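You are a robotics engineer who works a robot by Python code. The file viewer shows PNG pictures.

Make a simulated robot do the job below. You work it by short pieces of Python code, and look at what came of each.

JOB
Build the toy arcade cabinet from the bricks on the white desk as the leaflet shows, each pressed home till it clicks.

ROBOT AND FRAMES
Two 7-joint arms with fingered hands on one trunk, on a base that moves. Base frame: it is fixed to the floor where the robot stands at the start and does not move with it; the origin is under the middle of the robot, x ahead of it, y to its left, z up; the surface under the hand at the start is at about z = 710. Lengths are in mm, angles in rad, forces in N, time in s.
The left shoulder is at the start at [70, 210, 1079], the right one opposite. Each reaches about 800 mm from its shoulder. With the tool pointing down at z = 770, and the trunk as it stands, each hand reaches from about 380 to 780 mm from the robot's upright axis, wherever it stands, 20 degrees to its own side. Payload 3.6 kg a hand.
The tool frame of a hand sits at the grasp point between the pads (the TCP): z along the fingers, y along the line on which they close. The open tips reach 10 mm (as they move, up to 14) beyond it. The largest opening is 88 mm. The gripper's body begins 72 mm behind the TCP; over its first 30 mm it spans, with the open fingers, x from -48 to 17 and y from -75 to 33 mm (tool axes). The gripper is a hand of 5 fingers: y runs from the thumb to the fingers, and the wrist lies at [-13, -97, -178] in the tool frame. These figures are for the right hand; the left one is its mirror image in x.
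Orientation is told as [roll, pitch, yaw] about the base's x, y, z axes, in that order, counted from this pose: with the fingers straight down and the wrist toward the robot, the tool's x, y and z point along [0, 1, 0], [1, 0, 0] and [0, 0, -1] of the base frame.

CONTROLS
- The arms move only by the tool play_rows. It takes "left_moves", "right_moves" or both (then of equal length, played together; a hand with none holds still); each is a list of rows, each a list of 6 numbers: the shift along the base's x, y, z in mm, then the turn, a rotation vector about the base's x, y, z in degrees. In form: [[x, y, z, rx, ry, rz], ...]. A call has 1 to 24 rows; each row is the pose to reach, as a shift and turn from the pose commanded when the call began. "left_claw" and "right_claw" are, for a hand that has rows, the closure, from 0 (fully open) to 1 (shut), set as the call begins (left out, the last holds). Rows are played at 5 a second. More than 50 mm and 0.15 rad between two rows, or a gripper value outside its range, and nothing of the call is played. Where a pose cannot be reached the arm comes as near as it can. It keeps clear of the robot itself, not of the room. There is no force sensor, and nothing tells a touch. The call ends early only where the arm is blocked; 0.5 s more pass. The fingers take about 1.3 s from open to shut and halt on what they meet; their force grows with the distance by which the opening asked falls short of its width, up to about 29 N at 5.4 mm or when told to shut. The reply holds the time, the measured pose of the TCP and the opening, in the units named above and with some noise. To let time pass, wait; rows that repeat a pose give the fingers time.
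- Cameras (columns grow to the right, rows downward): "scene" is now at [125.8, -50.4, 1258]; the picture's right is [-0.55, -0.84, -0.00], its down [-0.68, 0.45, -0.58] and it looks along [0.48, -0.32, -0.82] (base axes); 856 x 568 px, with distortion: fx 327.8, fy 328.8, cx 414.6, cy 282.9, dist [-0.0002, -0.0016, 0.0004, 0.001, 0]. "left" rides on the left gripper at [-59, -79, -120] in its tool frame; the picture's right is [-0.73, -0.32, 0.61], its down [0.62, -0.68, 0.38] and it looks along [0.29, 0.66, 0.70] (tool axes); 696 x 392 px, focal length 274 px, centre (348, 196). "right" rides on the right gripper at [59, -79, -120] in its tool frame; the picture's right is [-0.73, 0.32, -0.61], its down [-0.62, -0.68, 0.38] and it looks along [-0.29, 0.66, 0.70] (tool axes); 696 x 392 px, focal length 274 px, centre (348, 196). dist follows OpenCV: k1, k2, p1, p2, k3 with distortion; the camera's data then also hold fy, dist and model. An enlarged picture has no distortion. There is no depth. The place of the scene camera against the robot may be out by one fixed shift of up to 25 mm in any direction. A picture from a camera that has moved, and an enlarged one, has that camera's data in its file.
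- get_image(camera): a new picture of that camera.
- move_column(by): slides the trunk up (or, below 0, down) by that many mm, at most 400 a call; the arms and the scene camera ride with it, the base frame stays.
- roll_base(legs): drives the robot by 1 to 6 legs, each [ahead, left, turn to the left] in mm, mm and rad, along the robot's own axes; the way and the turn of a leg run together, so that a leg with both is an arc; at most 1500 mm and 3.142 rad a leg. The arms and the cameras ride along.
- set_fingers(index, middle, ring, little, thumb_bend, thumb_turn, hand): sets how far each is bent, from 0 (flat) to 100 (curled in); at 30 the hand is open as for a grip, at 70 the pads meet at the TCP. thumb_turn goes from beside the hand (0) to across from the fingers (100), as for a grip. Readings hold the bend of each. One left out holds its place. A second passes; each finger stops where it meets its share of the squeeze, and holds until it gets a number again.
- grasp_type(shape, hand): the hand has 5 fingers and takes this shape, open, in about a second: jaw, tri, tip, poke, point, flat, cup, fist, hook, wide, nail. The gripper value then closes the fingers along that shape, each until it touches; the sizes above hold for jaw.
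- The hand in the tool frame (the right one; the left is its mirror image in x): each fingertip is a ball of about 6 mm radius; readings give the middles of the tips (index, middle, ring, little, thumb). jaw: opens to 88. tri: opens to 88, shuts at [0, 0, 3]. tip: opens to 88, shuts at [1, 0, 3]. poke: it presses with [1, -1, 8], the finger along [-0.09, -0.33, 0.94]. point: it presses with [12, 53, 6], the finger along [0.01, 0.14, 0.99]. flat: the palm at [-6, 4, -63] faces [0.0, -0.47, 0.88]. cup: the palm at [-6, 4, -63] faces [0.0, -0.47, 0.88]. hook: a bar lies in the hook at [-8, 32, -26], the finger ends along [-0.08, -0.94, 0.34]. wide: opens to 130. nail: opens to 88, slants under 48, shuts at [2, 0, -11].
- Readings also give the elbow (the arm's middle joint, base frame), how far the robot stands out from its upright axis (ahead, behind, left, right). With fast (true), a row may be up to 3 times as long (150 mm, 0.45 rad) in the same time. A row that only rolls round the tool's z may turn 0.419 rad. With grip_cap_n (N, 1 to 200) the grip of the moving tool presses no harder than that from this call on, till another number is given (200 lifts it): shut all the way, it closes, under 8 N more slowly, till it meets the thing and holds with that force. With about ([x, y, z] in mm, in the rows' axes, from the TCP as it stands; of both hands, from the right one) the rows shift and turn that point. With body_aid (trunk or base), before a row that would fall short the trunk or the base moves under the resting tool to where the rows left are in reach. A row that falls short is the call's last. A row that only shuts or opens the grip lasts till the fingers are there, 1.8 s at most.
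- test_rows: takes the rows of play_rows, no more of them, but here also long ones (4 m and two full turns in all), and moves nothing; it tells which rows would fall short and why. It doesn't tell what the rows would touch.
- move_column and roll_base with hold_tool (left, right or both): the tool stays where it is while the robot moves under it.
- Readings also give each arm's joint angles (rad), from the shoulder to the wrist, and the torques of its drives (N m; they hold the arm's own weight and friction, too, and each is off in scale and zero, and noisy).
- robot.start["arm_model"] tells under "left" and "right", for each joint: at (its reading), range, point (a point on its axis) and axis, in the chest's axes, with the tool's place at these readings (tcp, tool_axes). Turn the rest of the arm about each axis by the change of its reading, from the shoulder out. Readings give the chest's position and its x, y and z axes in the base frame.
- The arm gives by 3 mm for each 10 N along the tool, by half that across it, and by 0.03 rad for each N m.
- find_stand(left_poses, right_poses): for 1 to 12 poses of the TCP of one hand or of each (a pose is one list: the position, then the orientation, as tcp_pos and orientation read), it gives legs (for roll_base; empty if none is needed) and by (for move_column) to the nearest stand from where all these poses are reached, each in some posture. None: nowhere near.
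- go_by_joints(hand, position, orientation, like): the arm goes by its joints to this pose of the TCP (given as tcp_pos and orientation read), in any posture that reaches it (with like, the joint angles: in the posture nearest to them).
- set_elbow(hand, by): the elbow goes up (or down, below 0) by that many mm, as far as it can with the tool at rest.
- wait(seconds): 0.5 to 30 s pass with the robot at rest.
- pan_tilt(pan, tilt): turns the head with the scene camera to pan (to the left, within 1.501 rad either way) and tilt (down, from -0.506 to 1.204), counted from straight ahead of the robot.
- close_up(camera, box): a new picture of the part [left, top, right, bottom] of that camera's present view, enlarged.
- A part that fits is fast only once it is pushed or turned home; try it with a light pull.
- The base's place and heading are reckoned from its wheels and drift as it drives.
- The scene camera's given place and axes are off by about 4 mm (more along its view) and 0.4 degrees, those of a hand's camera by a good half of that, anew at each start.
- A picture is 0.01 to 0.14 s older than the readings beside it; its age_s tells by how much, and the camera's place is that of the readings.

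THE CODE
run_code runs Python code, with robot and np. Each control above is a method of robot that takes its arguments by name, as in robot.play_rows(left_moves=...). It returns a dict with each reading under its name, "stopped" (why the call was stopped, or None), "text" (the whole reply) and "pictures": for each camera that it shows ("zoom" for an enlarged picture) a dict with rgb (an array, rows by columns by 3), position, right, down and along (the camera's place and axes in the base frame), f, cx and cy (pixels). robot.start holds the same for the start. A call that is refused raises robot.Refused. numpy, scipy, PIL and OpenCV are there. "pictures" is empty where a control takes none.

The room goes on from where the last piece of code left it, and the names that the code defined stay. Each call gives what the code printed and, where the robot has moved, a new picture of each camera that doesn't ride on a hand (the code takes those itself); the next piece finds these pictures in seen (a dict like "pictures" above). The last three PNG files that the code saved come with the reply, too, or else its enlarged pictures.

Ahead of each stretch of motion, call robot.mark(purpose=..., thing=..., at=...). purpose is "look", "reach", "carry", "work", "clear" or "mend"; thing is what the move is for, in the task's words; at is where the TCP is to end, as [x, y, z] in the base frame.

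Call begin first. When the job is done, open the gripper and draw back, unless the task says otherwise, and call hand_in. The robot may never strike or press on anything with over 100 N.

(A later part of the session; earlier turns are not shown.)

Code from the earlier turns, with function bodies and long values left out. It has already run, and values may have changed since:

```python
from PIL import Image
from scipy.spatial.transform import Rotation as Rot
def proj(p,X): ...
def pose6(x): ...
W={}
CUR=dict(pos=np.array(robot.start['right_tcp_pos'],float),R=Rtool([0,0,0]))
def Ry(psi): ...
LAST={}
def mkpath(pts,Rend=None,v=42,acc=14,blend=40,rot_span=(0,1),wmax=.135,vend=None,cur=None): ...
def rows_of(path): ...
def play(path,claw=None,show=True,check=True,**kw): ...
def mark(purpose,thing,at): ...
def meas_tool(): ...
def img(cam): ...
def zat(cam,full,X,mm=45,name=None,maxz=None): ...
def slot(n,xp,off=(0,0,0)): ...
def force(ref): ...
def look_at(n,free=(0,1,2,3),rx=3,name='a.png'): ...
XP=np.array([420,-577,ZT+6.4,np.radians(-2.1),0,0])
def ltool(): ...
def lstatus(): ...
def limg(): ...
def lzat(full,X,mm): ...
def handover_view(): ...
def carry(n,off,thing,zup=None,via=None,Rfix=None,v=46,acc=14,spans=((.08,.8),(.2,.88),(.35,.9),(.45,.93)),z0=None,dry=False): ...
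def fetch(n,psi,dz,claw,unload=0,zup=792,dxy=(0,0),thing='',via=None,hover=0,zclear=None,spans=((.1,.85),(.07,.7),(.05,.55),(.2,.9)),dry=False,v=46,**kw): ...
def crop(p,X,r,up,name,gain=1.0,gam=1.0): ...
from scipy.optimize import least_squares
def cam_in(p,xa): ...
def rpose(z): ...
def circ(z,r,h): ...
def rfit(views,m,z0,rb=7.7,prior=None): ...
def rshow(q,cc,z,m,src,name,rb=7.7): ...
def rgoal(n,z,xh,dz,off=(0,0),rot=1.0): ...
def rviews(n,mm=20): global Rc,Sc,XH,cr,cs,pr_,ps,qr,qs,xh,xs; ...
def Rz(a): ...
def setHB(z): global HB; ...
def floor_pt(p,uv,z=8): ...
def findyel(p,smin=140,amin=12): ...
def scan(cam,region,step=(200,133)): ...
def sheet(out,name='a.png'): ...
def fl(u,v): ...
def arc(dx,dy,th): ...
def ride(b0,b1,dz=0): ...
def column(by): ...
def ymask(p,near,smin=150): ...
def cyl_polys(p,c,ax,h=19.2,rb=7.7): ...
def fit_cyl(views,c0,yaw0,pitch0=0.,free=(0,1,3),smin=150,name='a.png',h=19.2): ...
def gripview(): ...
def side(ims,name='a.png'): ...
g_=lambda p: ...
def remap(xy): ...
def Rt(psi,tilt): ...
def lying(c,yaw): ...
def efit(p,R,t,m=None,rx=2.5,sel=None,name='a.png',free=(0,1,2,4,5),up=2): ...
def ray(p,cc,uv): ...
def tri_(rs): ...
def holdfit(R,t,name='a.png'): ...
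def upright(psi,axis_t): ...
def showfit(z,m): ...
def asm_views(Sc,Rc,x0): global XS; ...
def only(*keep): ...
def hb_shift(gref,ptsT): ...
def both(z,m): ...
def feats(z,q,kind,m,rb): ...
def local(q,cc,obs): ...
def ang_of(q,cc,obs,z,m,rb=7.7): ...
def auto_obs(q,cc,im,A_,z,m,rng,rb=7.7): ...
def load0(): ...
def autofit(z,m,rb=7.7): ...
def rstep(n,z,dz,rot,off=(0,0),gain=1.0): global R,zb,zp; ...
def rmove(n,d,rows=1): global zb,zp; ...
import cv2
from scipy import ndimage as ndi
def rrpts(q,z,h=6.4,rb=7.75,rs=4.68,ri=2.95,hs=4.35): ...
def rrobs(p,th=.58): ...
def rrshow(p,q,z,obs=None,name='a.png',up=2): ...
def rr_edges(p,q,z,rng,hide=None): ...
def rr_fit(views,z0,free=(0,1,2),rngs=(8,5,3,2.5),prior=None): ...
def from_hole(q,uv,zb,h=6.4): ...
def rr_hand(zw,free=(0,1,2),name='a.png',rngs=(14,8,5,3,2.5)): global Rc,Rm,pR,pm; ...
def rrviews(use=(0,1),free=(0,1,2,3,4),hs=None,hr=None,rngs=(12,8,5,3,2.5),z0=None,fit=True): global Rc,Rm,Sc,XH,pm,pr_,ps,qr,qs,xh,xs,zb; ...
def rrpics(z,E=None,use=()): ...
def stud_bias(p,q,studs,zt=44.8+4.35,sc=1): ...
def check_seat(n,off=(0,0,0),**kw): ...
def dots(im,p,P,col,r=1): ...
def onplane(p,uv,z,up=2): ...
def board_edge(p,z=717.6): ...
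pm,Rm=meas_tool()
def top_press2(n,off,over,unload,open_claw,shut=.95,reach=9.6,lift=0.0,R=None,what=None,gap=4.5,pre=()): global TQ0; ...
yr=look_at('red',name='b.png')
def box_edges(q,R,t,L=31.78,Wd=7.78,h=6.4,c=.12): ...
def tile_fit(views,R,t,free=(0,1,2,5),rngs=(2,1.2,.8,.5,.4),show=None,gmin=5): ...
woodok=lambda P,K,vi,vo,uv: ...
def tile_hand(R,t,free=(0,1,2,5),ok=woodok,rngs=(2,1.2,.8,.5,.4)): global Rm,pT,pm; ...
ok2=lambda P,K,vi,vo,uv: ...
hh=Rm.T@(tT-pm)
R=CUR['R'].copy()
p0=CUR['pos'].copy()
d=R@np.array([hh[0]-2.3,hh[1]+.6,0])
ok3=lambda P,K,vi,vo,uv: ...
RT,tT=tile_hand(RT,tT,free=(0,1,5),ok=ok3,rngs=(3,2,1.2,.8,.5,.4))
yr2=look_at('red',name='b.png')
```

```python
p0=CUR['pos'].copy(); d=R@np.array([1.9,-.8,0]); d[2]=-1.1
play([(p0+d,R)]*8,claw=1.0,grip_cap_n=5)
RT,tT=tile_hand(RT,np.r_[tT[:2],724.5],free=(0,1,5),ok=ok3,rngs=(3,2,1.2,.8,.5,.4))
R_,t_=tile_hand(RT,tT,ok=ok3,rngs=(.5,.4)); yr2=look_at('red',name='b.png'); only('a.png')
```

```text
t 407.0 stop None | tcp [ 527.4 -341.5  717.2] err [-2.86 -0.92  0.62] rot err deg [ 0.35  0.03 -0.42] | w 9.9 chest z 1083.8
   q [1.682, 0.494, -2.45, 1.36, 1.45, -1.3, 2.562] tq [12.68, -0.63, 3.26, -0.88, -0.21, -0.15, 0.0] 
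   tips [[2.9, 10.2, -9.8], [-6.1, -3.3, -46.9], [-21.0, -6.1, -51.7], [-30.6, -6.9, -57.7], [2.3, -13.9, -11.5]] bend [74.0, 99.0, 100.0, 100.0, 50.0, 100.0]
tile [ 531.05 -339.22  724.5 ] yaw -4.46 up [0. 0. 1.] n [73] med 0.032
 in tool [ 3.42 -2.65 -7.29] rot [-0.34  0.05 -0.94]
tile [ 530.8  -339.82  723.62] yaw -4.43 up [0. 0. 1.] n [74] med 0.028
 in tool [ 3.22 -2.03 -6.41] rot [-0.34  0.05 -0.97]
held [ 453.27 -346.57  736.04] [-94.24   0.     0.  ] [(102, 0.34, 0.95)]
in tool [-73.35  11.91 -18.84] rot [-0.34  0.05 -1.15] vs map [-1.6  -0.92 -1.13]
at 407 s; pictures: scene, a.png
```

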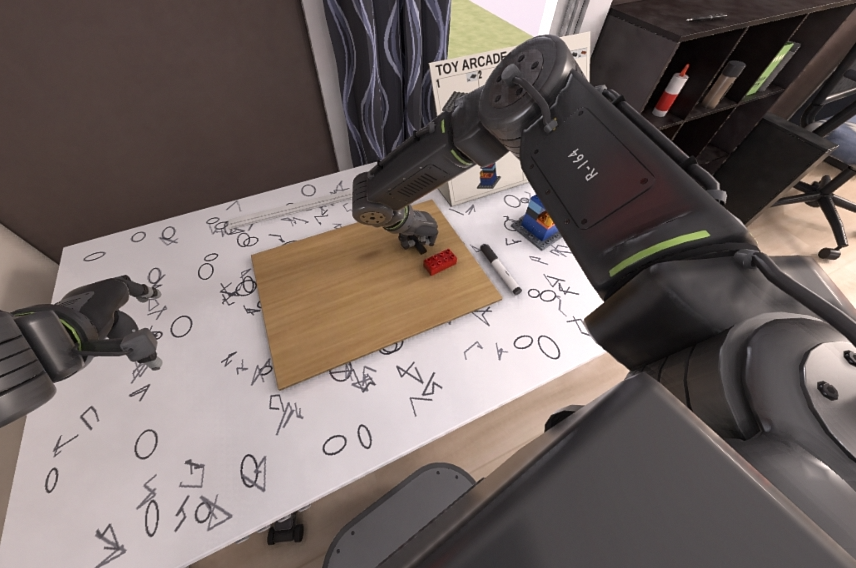

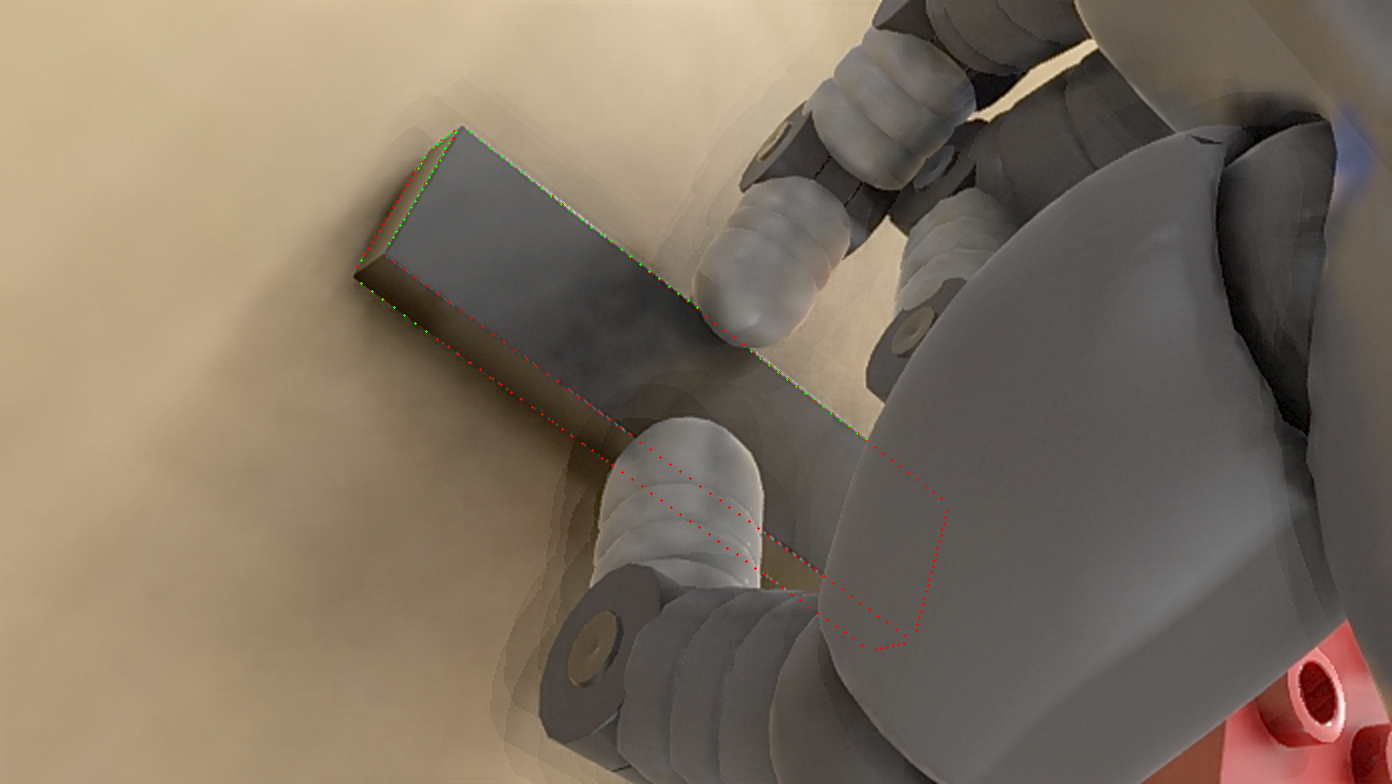

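```python
mark('carry','the black tile',slot('tile',XP)[1]+[0,0,-6])
p0=CUR['pos'].copy(); play([(p0+[0,0,z],R) for z in (4,11,18)])
pm,Rm=meas_tool()
RT,tT=tile_hand(R_,pm+Rm@np.array([3.2,-2.0,-6.3]),free=(0,1,3,4,5),ok=ok3,rngs=(3,2,1.2,.8,.5,.4))
```

```text
t 408.2 stop None | tcp [ 530.  -340.2  733.7] err [-0.26  0.38 -0.88] rot err deg [ 0.41  0.14 -0.25] | w 9.1 chest z 1083.8
   q [1.721, 0.51, -2.44, 1.389, 1.456, -1.328, 2.552] tq [13.95, -0.15, 3.18, -0.68, -0.31, -0.38, 0.07] 
   tips [[2.8, 8.6, -10.2], [-6.1, -1.6, -47.5], [-21.3, -5.3, -53.8], [-30.9, -5.0, -57.6], [2.3, -13.9, -11.5]] bend [74.0, 100.0, 100.0, 100.0, 50.0, 100.0]
tile [ 533.6  -338.01  740.  ] yaw -3.66 up [ 0.19 -0.03  0.98] n [110] med 0.067
 in tool [ 3.37 -2.56 -6.3 ] rot [  0.38 -10.77  -1.43]
at 408 s; pictures: scene, a.png
```

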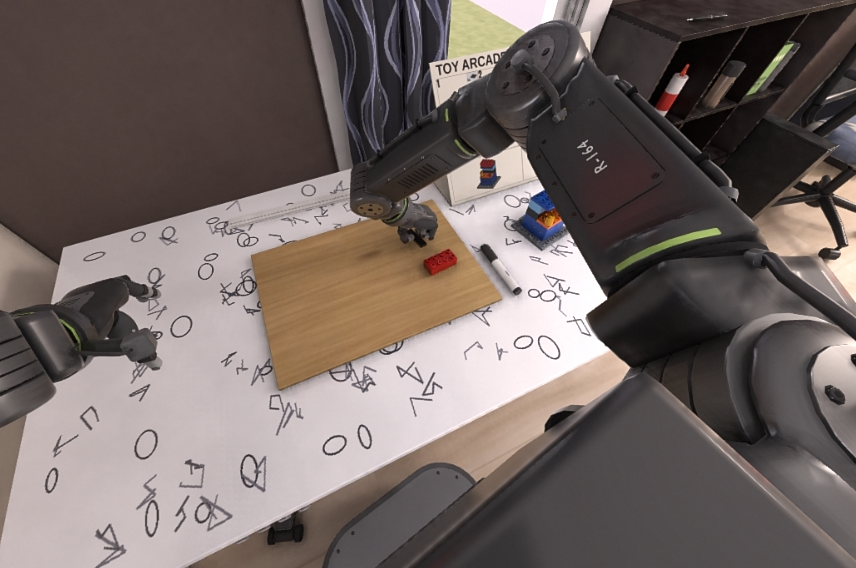

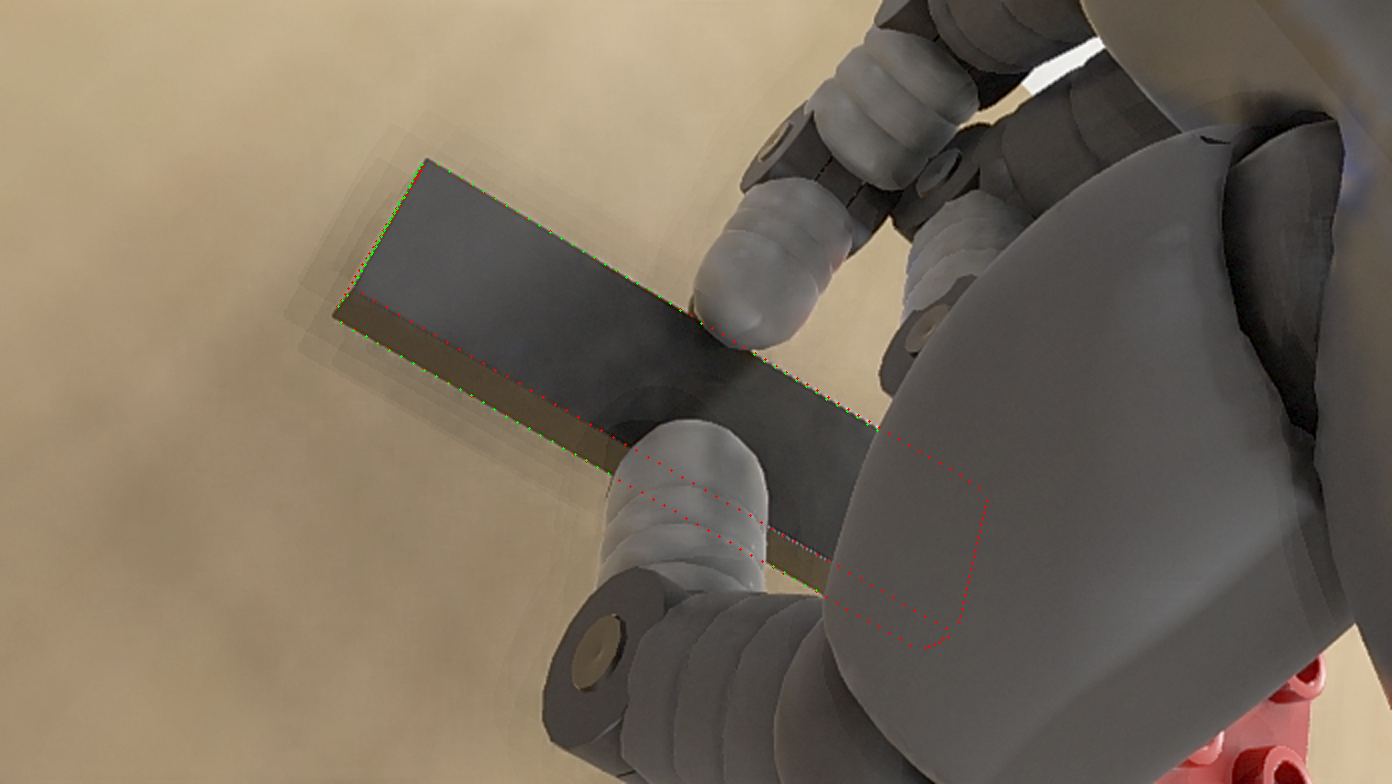

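```python
ok4=lambda P,K,vi,vo,uv: P[0]>-18 and (woodok(P,K,vi,vo,uv) or (K==2 and P[1]>7 and P[2]>-1 and (P[0]>12 or -18<P[0]<-10)))
R_,t_=tile_hand(RT,tT,free=(0,1,2,3,4,5),ok=ok4,rngs=(1.2,.8,.5,.4,.4))
Sc=img('scene'); pz=zat('scene',Sc,t_,40); Image.fromarray((255*(pz['rgb']/255.)**.6).astype('uint8')).save('b.png')
```

```text
tile [ 533.1  -338.29  739.54] yaw -2.0 up [ 0.14 -0.03  0.99] n [108] med 0.03
 in tool [ 2.9  -2.23 -5.83] rot [ 0.84 -7.9  -3.09]
at 408 s; pictures: a.png, b.png
```

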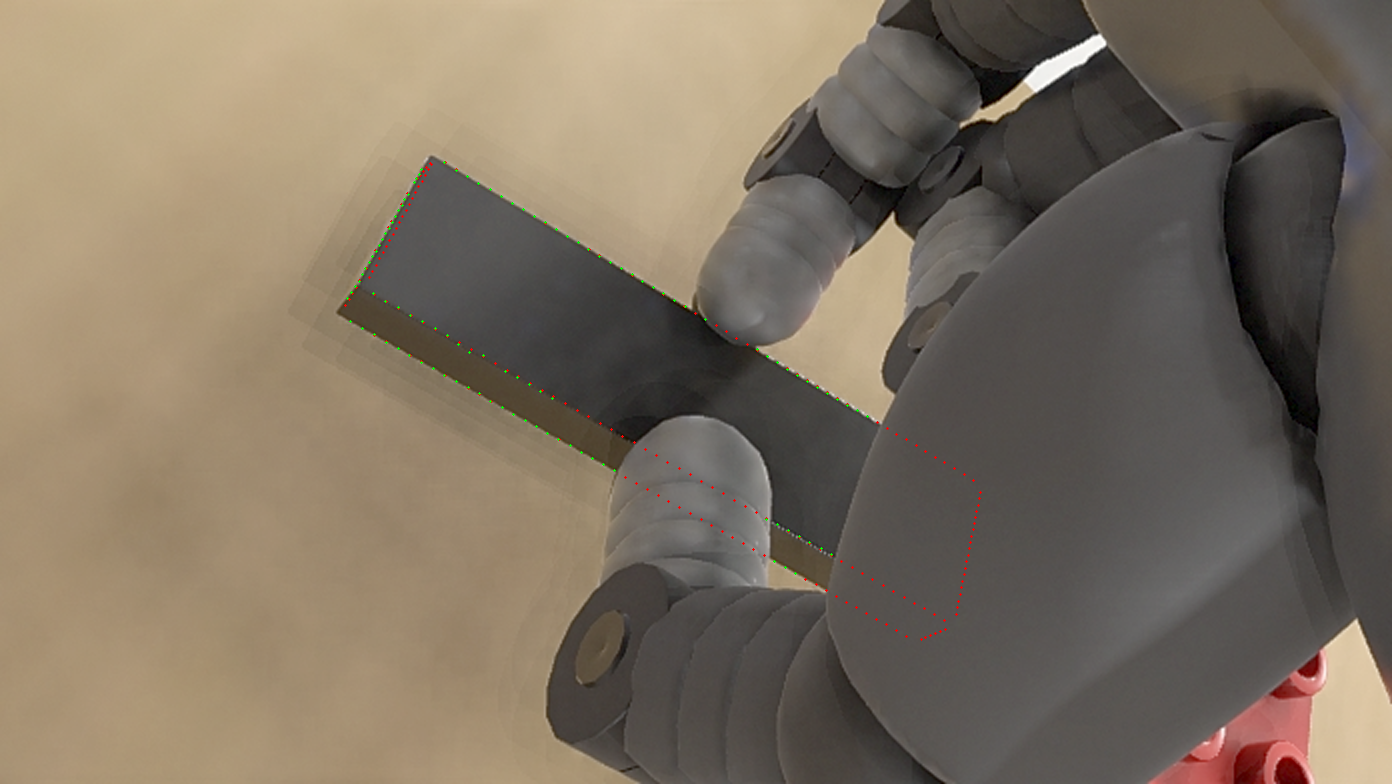

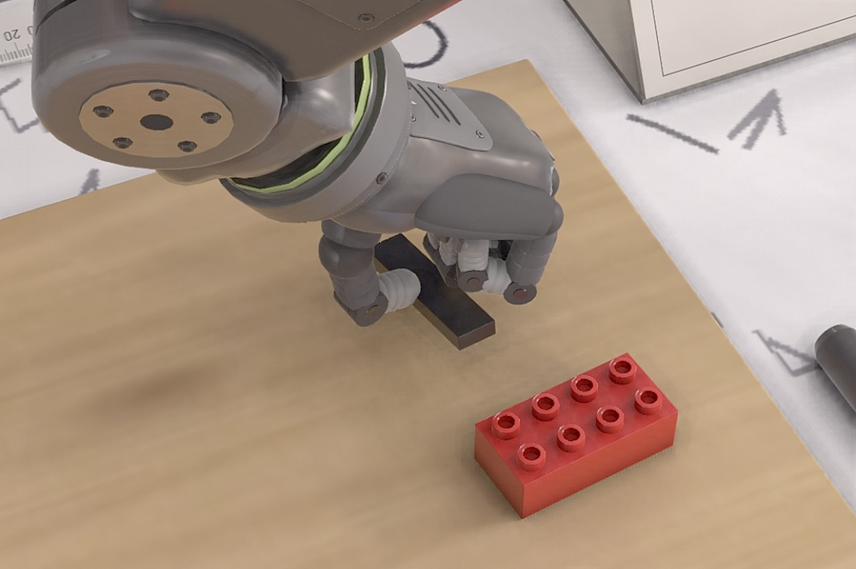

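```python
HT=(Rm.T@R_,np.array([3.1,-2.3,-6.1]))
Rt_=Ry(np.degrees(XP[3])-2.0); tgt=slot('tile',XP,(0,0,14))[1]; pos=tgt-Rt_@HT[1]; print(pos)
for sp in ((.12,.8),(.08,.7),(.2,.85)):
    path=mkpath([[CUR['pos'][0]-3,CUR['pos'][1]-10,770],[470,-490,822],[pos[0],pos[1],838],pos],Rt_,rot_span=sp,vend=5,v=30,acc=7,blend=30,wmax=.12)
    t=robot.test_rows(right_moves=rows_of(path[:24]))['text']; print(sp,len(path),t[:200])
    if 'every row' in t: break
print([tuple(int(v) for v in p) for p,_ in path])
assert 'every row' in t
play(path)
XH=XP.copy(); XS=XP.copy()
Sc=img('scene'); Rc=img('right'); xh,xs=asm_views(Sc,Rc,XH); XH=xh.copy(); pm,Rm=meas_tool()
c=pm+Rm@HT[1]; ps=zat('scene',Sc,c,36); pr_=zat('right',Rc,c,36)
Image.fromarray((255*(ps['rgb']/255.)**.6).astype('uint8')).resize((1712,1136),Image.BICUBIC).save('b.png'); Image.fromarray((255*(pr_['rgb']/255.)**.6).astype('uint8')).resize((1392,784),Image.BICUBIC).save('a.png')
```

```text
[ 434.93 -608.81  812.93]
(0.12, 0.8) 22 every row is in reach
right fingertips at the last pose, as now bent (base frame): [[444.0, -606.0, 823.0], [433.0, -616.0, 861.0], [429.0, -629.0, 867.0], [429.0, -639.0, 871.0], [421.0, -606.0, 825.
[(529, -341, 739), (528, -345, 750), (525, -354, 765), (517, -373, 778), (510, -390, 785), (504, -405, 790), (499, -418, 795), (494, -430, 799), (489, -442, 804), (484, -453, 808), (480, -465, 812), (475, -477, 816), (470, -489, 820), (466, -503, 823), (461, -518, 825), (456, -536, 828), (449, -559, 831), (443, -581, 834), (437, -599, 833), (435, -608, 825), (434, -608, 816), (434, -608, 812)]
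t 413.8 stop None | tcp [ 435.2 -609.1  813.1] err [ 0.27 -0.29  0.17] rot err deg [ 0.01  0.46 -0.29] | w 7.3 chest z 1084.1
   q [1.888, 1.588, -2.182, 1.386, 1.82, -0.661, -0.326] tq [5.97, -2.93, 5.83, 0.18, 0.01, 0.54, 0.07] 
   tips [[2.7, 8.0, -9.9], [-6.1, -1.6, -47.5], [-21.3, -5.3, -53.8], [-30.9, -5.0, -57.6], [2.3, -13.5, -11.2]] bend [74.0, 100.0, 100.0, 100.0, 50.0, 100.0]
asm [ 408.96 -604.53  716.15] yaw [0.71 0.17 0.13] n 838 med 0.36 in 0.89
asm [ 409.53 -605.49  715.49] yaw [0.89 0.   0.  ] n 1332 med 0.43 in 0.88
at 414 s; pictures: scene, b.png, a.png
```

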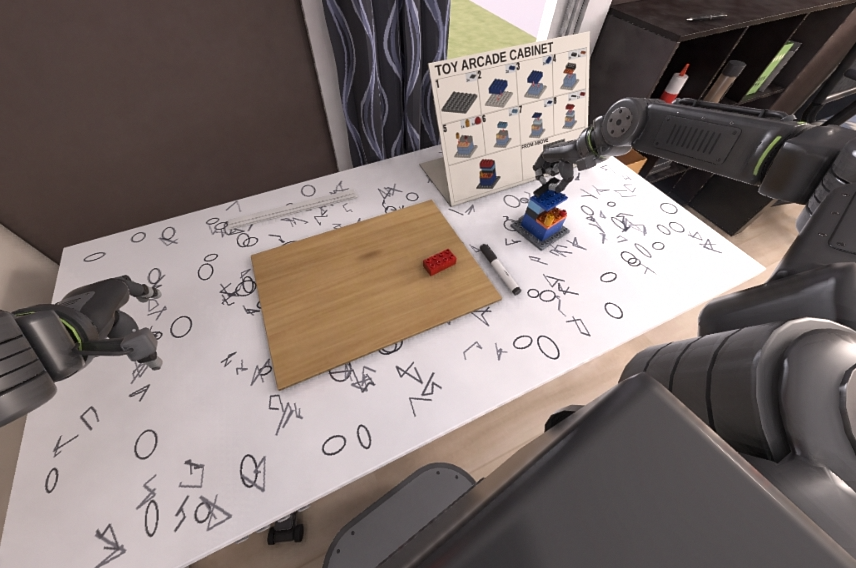

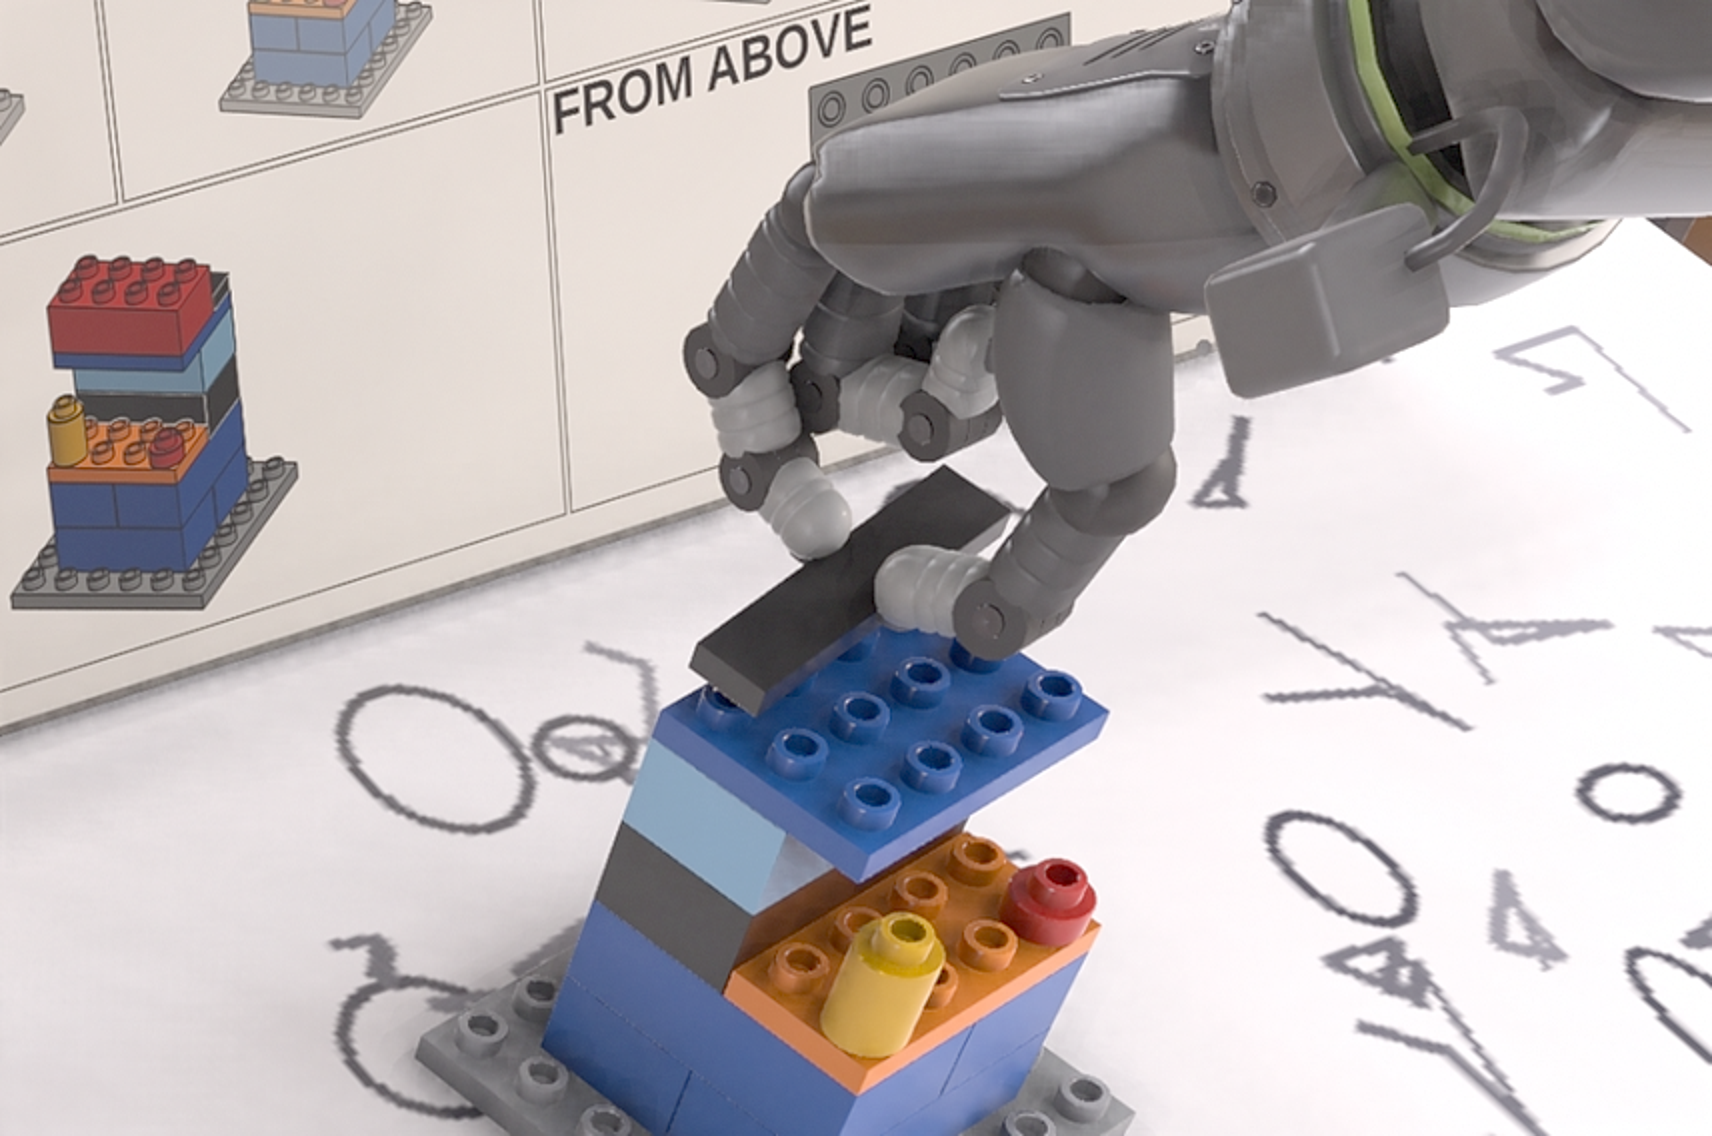

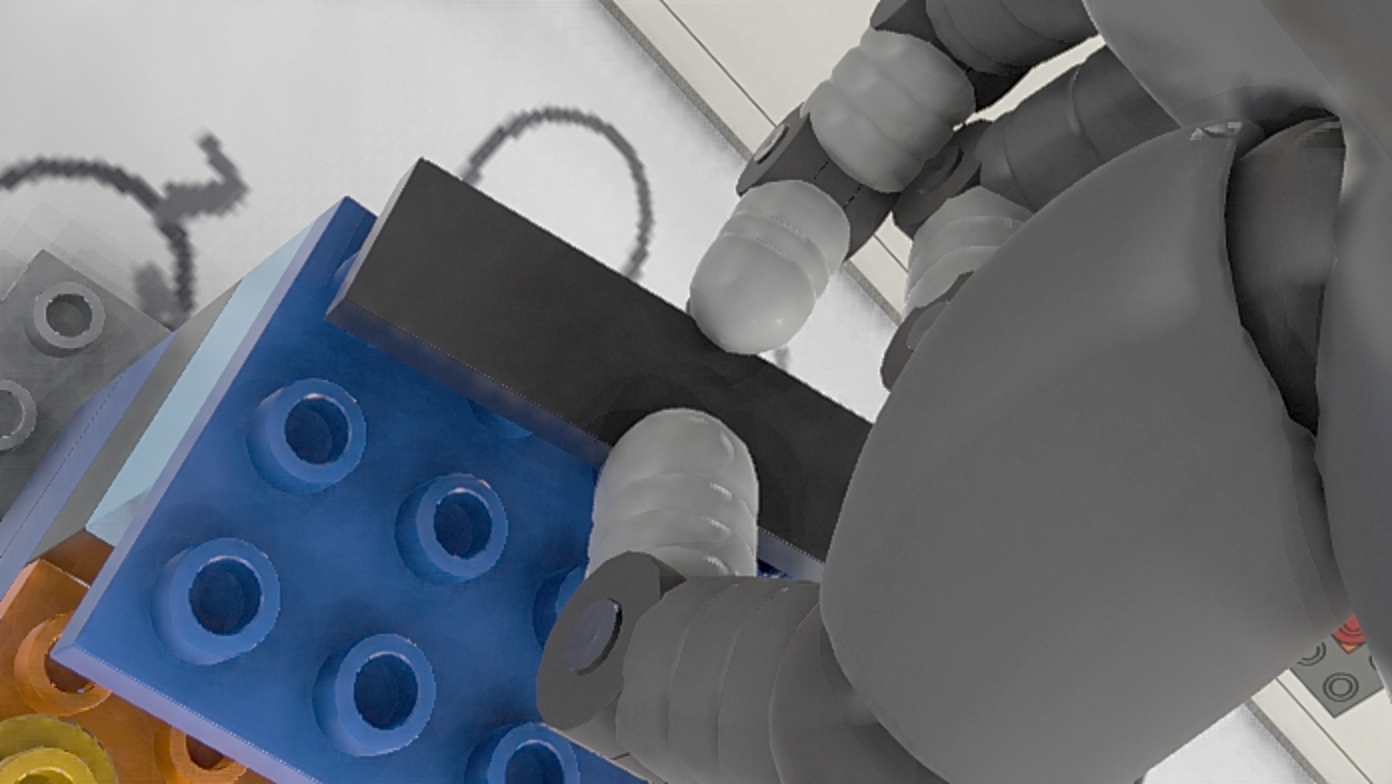

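```python
qs,qr=cam_in(ps,xs),cam_in(pr_,xh)
Ra,ta=pose6(xh); R0_=Ra.T@Rm@HT[0]; t0_=Ra.T@(c-ta)
L_,w_=31.78,7.78
cs_=[((L_,-w_,0),(697,646)),((L_,w_,0),(762,693)),((-L_,-w_,0),(946,465)),((-L_,w_,0),(1010,508)),((L_,-w_,-6.4),(689,667)),((L_,w_,-6.4),(754,716))]
cr_=[((L_,-w_,0),(421,157)),((L_,w_,0),(346,302)),((L_,w_,-6.4),(326,316))]
def f(x):
    R=R0_@Rot.from_rotvec(x[3:]).as_matrix(); t=t0_+x[:3]
    return np.concatenate([(proj(q,np.array([a for a,_ in C])@R.T+t)-(np.array([b for _,b in C])/2-.5)).ravel() for q,C in((qs,cs_),(qr,cr_))])
s=least_squares(f,np.zeros(6),x_scale=[1,1,1,.03,.03,.03]); Rp_,tp_=R0_@Rot.from_rotvec(s.x[3:]).as_matrix(),t0_+s.x[:3]; print(s.fun.round(1))
oks=lambda P,K,vi,vo,uv: (P[0]>31 or P[0]<-31 or (P[1]<0 and (P[0]>9 or P[0]<-8)) or (P[1]>0 and P[0]>10)) and not (P[0]<-31 and P[2]<-1)
okr=lambda P,K,vi,vo,uv: (P[0]>31 and K==1) or (31>P[0] and ((P[1]<0 and (P[0]>5 or -20<P[0]<-10)) or (P[1]>0 and P[0]>11)))
def tile_rel(R,t):
    Q=R@Rz(np.radians(90)).T; rv=np.degrees(Rot.from_matrix(Q).as_rotvec()); b=t-R[:,2]*6.4-[24,0,83.2]
    print('REL bottom',b.round(2),'rot',rv.round(2),'ends',[(b+R[:,0]*k-[0,k,0]).round(2) for k in(24,-24)]); return b,rv
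tile_rel(Rp_,tp_)
Rp_,tp_=tile_fit([(ps,qs,oks),(pr_,qr,okr)],Rp_,tp_,free=range(6),rngs=(.7,.5,.4),show=['b.png','a.png'],gmin=3); tile_rel(Rp_,tp_)
st=[(8,24),(8,8),(-8,24),(-8,8)]; print('hand',stud_bias(pr_,qr,st,zt=83.2+4.35,sc=.7).round(2)); print('scene',stud_bias(ps,qs,st,zt=83.2+4.35,sc=.6).round(2))
```

```text
[-0.2 -1.3  1.8  0.9 -1.4 -1.5  1.4  1.4 -1.1  1.   0.6  2.2  1.2 -1.1  0.2 -1.9 -0.3  2. ]
REL bottom [ 0.27 -1.96 12.55] rot [-7.33 -4.73  2.53] ends [array([-0.66, -2.18,  9.45]), array([ 1.2 , -1.74, 15.65])]
tile [ 23.81  -1.63 101.74] yaw 91.95 up [-0.07  0.13  0.99] n [134, 85] med 0.07
REL bottom [ 0.26 -2.43 12.2 ] rot [-7.29 -3.86  2.18] ends [array([-0.55, -2.65,  9.13]), array([ 1.06, -2.22, 15.28])]
hand [[-0.1   0.04 -0.02]
 [-0.07  0.02 -0.02]
 [-0.1  -0.01 -0.  ]
 [-0.05 -0.06  0.01]]
scene [[ 0.04 -0.02 -0.11]
 [ 0.01 -0.11 -0.1 ]
 [ 0.01 -0.14 -0.1 ]
 [ 0.08 -0.21 -0.13]]
at 414 s; pictures: b.png, a.png
```

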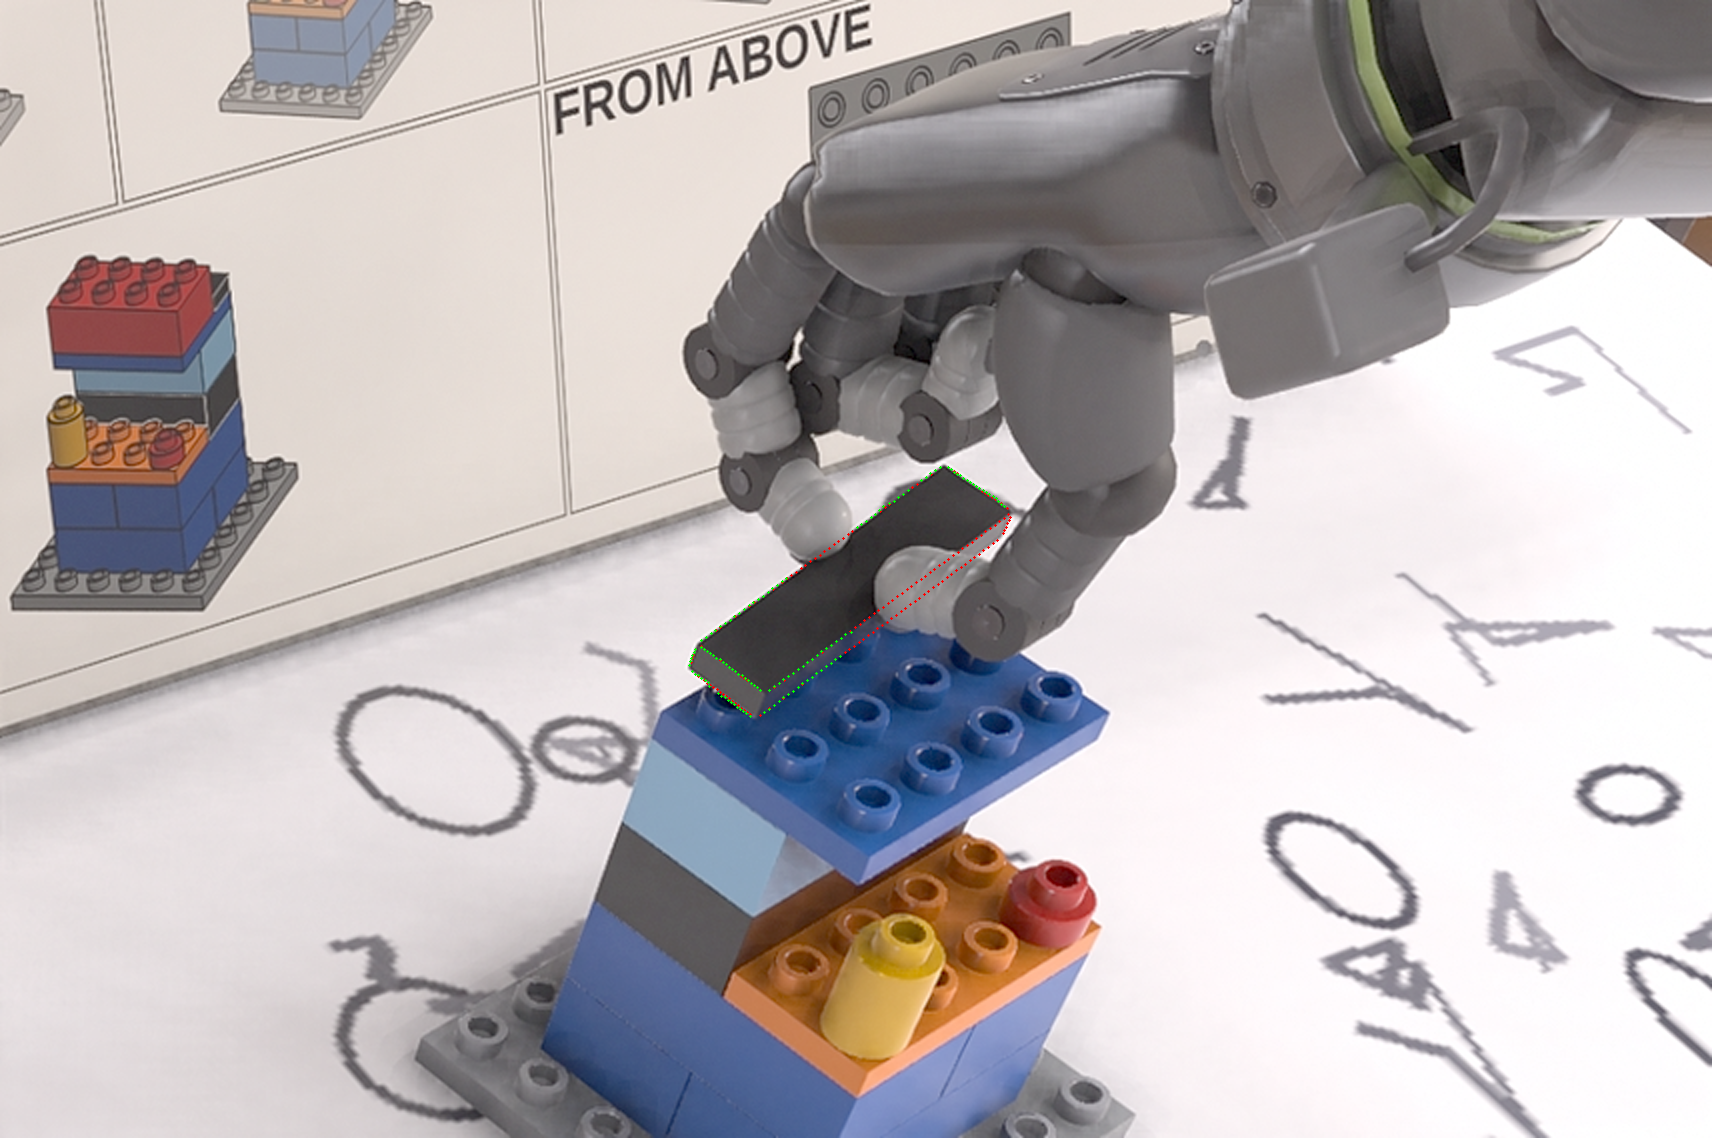

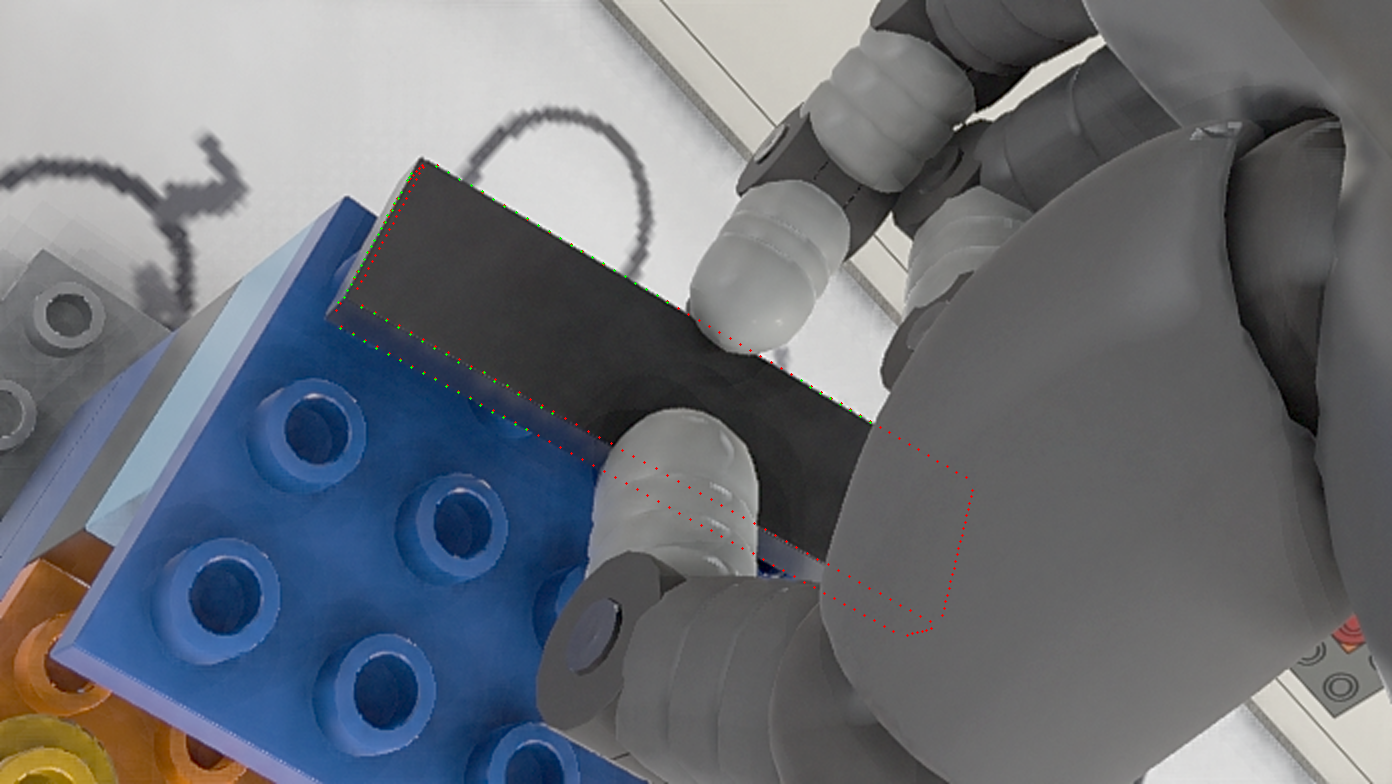

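```python
okr=lambda P,K,vi,vo,uv: (P[0]>31 and P[2]>-1) or (31>P[0] and ((P[1]<0 and (P[0]>5 or -20<P[0]<-10)) or (P[1]>0 and P[0]>11)))
Rp_,tp_=tile_fit([(ps,qs,oks),(pr_,qr,okr)],Rp_,tp_+[0,.4,.3],free=range(6),rngs=(.6,.5,.4,.4),gmin=3); tile_rel(Rp_,tp_)
def setHT():
    global HT
    pm,Rm=meas_tool(); Ra,ta=pose6(xh); HT=(Rm.T@Ra@Rp_,Rm.T@(ta+Ra@tp_-pm))
def tile_goal(dz,rot=(1,1,1),off=(0,0)):
    pm,Rm=meas_tool(); Ra,ta=pose6(xh); b,rv=tile_rel(Rp_,tp_)
    Q=Rot.from_rotvec(Ra@(-np.radians(rv)*rot)).as_matrix(); bw=ta+Ra@(tp_-Rp_[:,2]*6.4); bs=ta+Ra@np.array([24+off[0],off[1],83.2+dz])
    return CUR['pos']+(bs+Q@(pm-bw))-pm,Q@CUR['R']
def tile_meas(rngs=(1.5,1,.7,.5,.4),start=None):
    global Sc,Rc,xh,xs,XH,ps,pr_,qs,qr,Rp_,tp_
    Sc=img('scene'); Rc=img('right'); xh,xs=asm_views(Sc,Rc,XH); XH=xh.copy(); pm,Rm=meas_tool(); Ra,ta=pose6(xh)
    c=pm+Rm@HT[1]; ps=zat('scene',Sc,c,36); pr_=zat('right',Rc,c,36); qs,qr=cam_in(ps,xs),cam_in(pr_,xh)
    Rp_,tp_=(Ra.T@Rm@HT[0],Ra.T@(c-ta)) if start is None else start; print('predicted',end=' '); tile_rel(Rp_,tp_)
    Rp_,tp_=tile_fit([(ps,qs,oks),(pr_,qr,okr)],Rp_,tp_,free=range(6),rngs=rngs,show=['b.png','a.png'],gmin=3); r=tile_rel(Rp_,tp_)
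    u,v=proj(qs,tp_[None])[0]*2; A=Image.open('b.png').crop((int(u-260),int(v-170),int(u+260),int(v+250))).resize((866,700),Image.BICUBIC)
    u,v=proj(qr,tp_[None])[0]*2; B=Image.open('a.png').crop((int(u-520),int(v-330),int(u+300),int(v+370)))
    Image.fromarray(np.hstack([np.array(A),np.array(B)])).save('c.png'); only('c.png'); return r
setHT(); pos,Rn=tile_goal(6.2); p0=CUR['pos'].copy(); R0_=CUR['R'].copy(); print(pos-p0)
rv=Rot.from_matrix(Rn@R0_.T).as_rotvec()
path=[(p0+(pos-p0)*[s,s,sz],Rot.from_rotvec(rv*s).as_matrix()@R0_) for s,sz in((.3,.15),(.7,.45),(1,.8),(1,1))]
print(robot.test_rows(right_moves=rows_of(path))['text'][:100])
play(path); tile_meas()
```

```text
tile [ 23.36  -0.79 102.42] yaw 92.01 up [-0.06  0.12  0.99] n [133, 83] med 0.074
REL bottom [-0.24 -1.59 12.88] rot [-7.22 -3.48  2.22] ends [array([-1.07, -1.8 ,  9.84]), array([ 0.59, -1.38, 15.93])]
REL bottom [-0.24 -1.59 12.88] rot [-7.22 -3.48  2.22] ends [array([-1.07, -1.8 ,  9.84]), array([ 0.59, -1.38, 15.93])]
[ 0.13  1.44 -7.2 ]
every row is in reach
right fingertips at the last pose, as now bent (base frame): [[444.0, -606.0, 
t 415.1 stop None | tcp [ 435.3 -606.   806.5] err [0.24 1.37 0.77] rot err deg [-0.13  0.46 -0.35] | w 7.3 chest z 1084.1
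   q [1.847, 1.518, -2.196, 1.265, 2.037, -0.726, -0.396] tq [5.79, -3.33, 5.15, -0.21, 0.14, 0.42, 0.02] 
   tips [[2.7, 8.0, -9.9], [-6.1, -1.6, -47.5], [-21.3, -5.3, -53.8], [-30.9, -5.0, -57.6], [2.3, -13.5, -11.2]] bend [74.0, 100.0, 100.0, 100.0, 50.0, 100.0]
asm [ 408.36 -603.95  716.75] yaw [0.77 0.13 0.27] n 812 med 0.36 in 0.89
asm [ 409.55 -605.33  715.62] yaw [0.9 0.  0. ] n 1345 med 0.47 in 0.87
predicted REL bottom [0.36 0.98 6.25] rot [-0.11 -0.18 -0.18] ends [array([0.43, 0.98, 6.21]), array([0.28, 0.98, 6.29])]
tile [24.27  0.95 95.63] yaw 89.94 up [-0.01 -0.    1.  ] n [136, 85] med 0.092
REL bottom [0.32 0.96 6.03] rot [ 0.1  -0.52 -0.06] ends [array([0.35, 0.96, 6.07]), array([0.3 , 0.96, 5.99])]
at 415 s; pictures: scene, c.png
```

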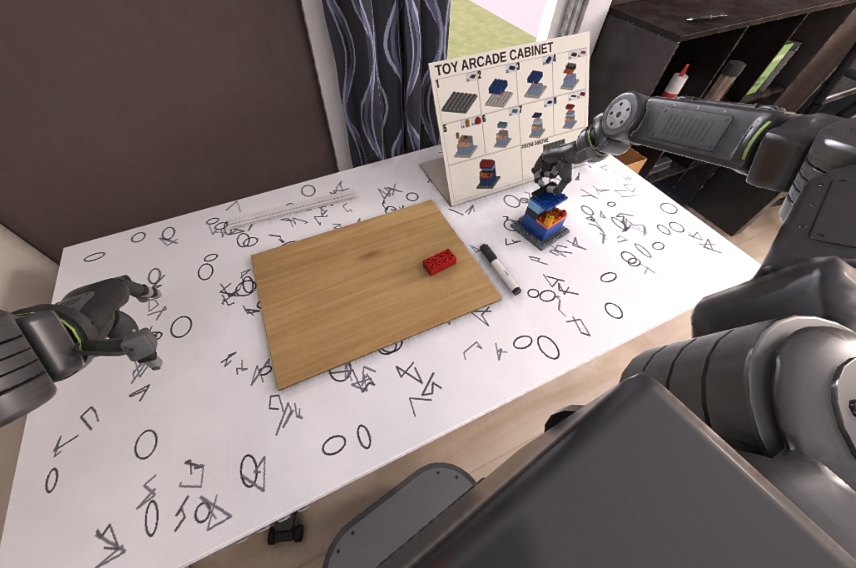

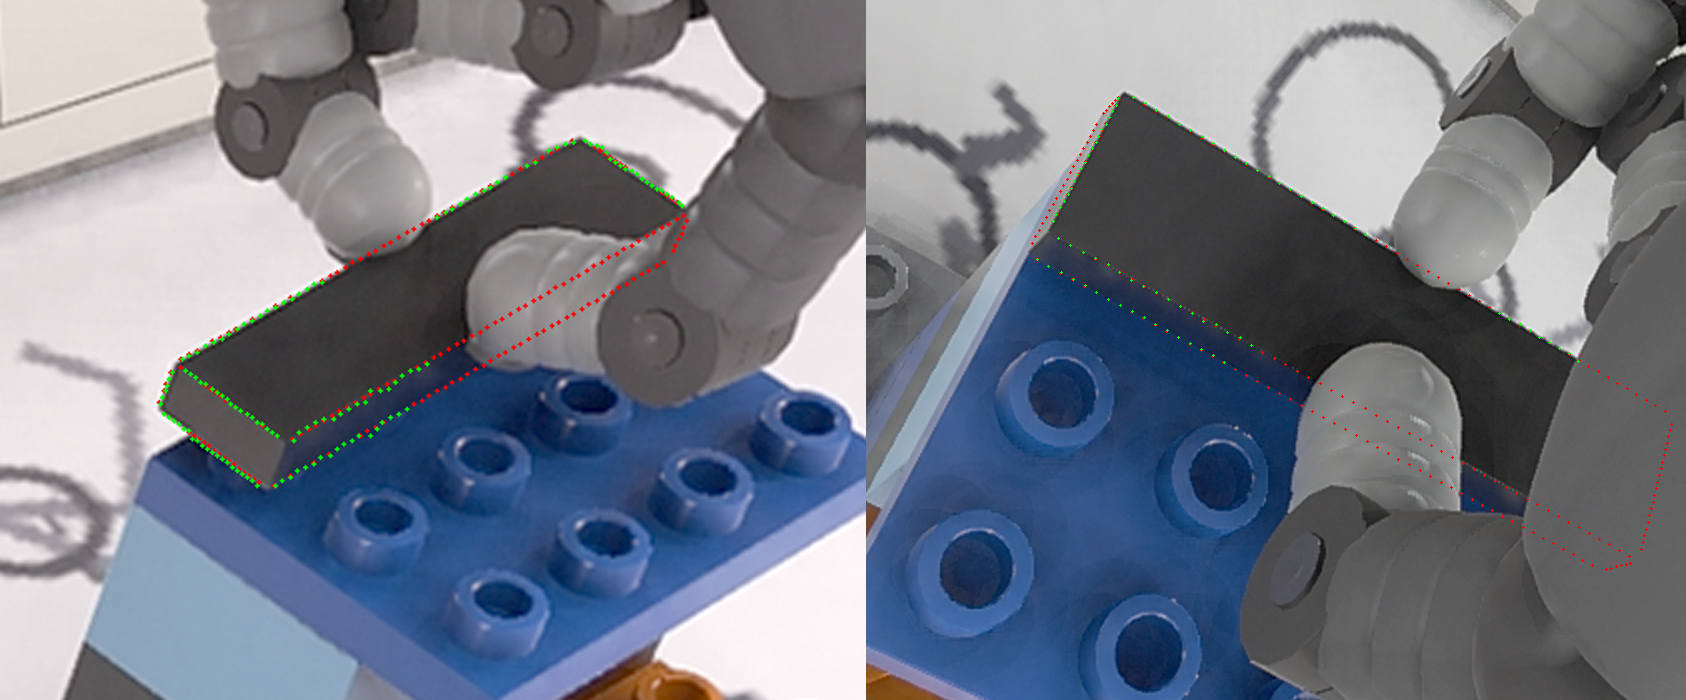

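```python
setHT(); p0=CUR['pos'].copy(); R=CUR['R'].copy(); TQ0=LAST['right_joint torques']
mark('work','press the black tile home',p0+[-.3,-1,-6])
play([(p0+[-.2,-1.1,-1.0],R),(p0+[-.25,-1.2,-2.6],R)]); print(force(TQ0)); tile_meas()
```

```text
t 415.9 stop None | tcp [ 434.9 -609.4  803. ] err [ 0.09 -0.83 -0.13] rot err deg [-0.15  0.23 -0.24] | w 7.3 chest z 1084.1
   q [1.838, 1.515, -2.197, 1.253, 2.056, -0.721, -0.414] tq [5.59, -3.17, 5.03, -0.48, 0.03, 0.58, -0.04] 
   tips [[2.7, 8.0, -9.9], [-6.1, -1.6, -47.5], [-21.3, -5.3, -53.8], [-30.9, -5.0, -57.6], [2.3, -13.5, -11.2]] bend [74.0, 100.0, 100.0, 100.0, 50.0, 100.0]
[ 0.53 -0.87 -0.82]
asm [ 408.68 -606.64  715.38] yaw [0.81 0.08 0.09] n 800 med 0.34 in 0.89
asm [ 409.46 -606.06  715.64] yaw [0.87 0.   0.  ] n 1335 med 0.46 in 0.87
predicted REL bottom [-0.11  0.15  3.8 ] rot [ 0.13 -0.56  0.01] ends [array([-0.12,  0.15,  3.86]), array([-0.11,  0.15,  3.75])]
tile [23.82  0.18 93.5 ] yaw 90.05 up [-0.02 -0.    1.  ] n [139, 85] med 0.069
REL bottom [-0.03  0.21  3.9 ] rot [ 0.22 -1.33  0.05] ends [array([-0.05,  0.21,  3.99]), array([-0.01,  0.21,  3.81])]
at 416 s; pictures: scene, c.png
```

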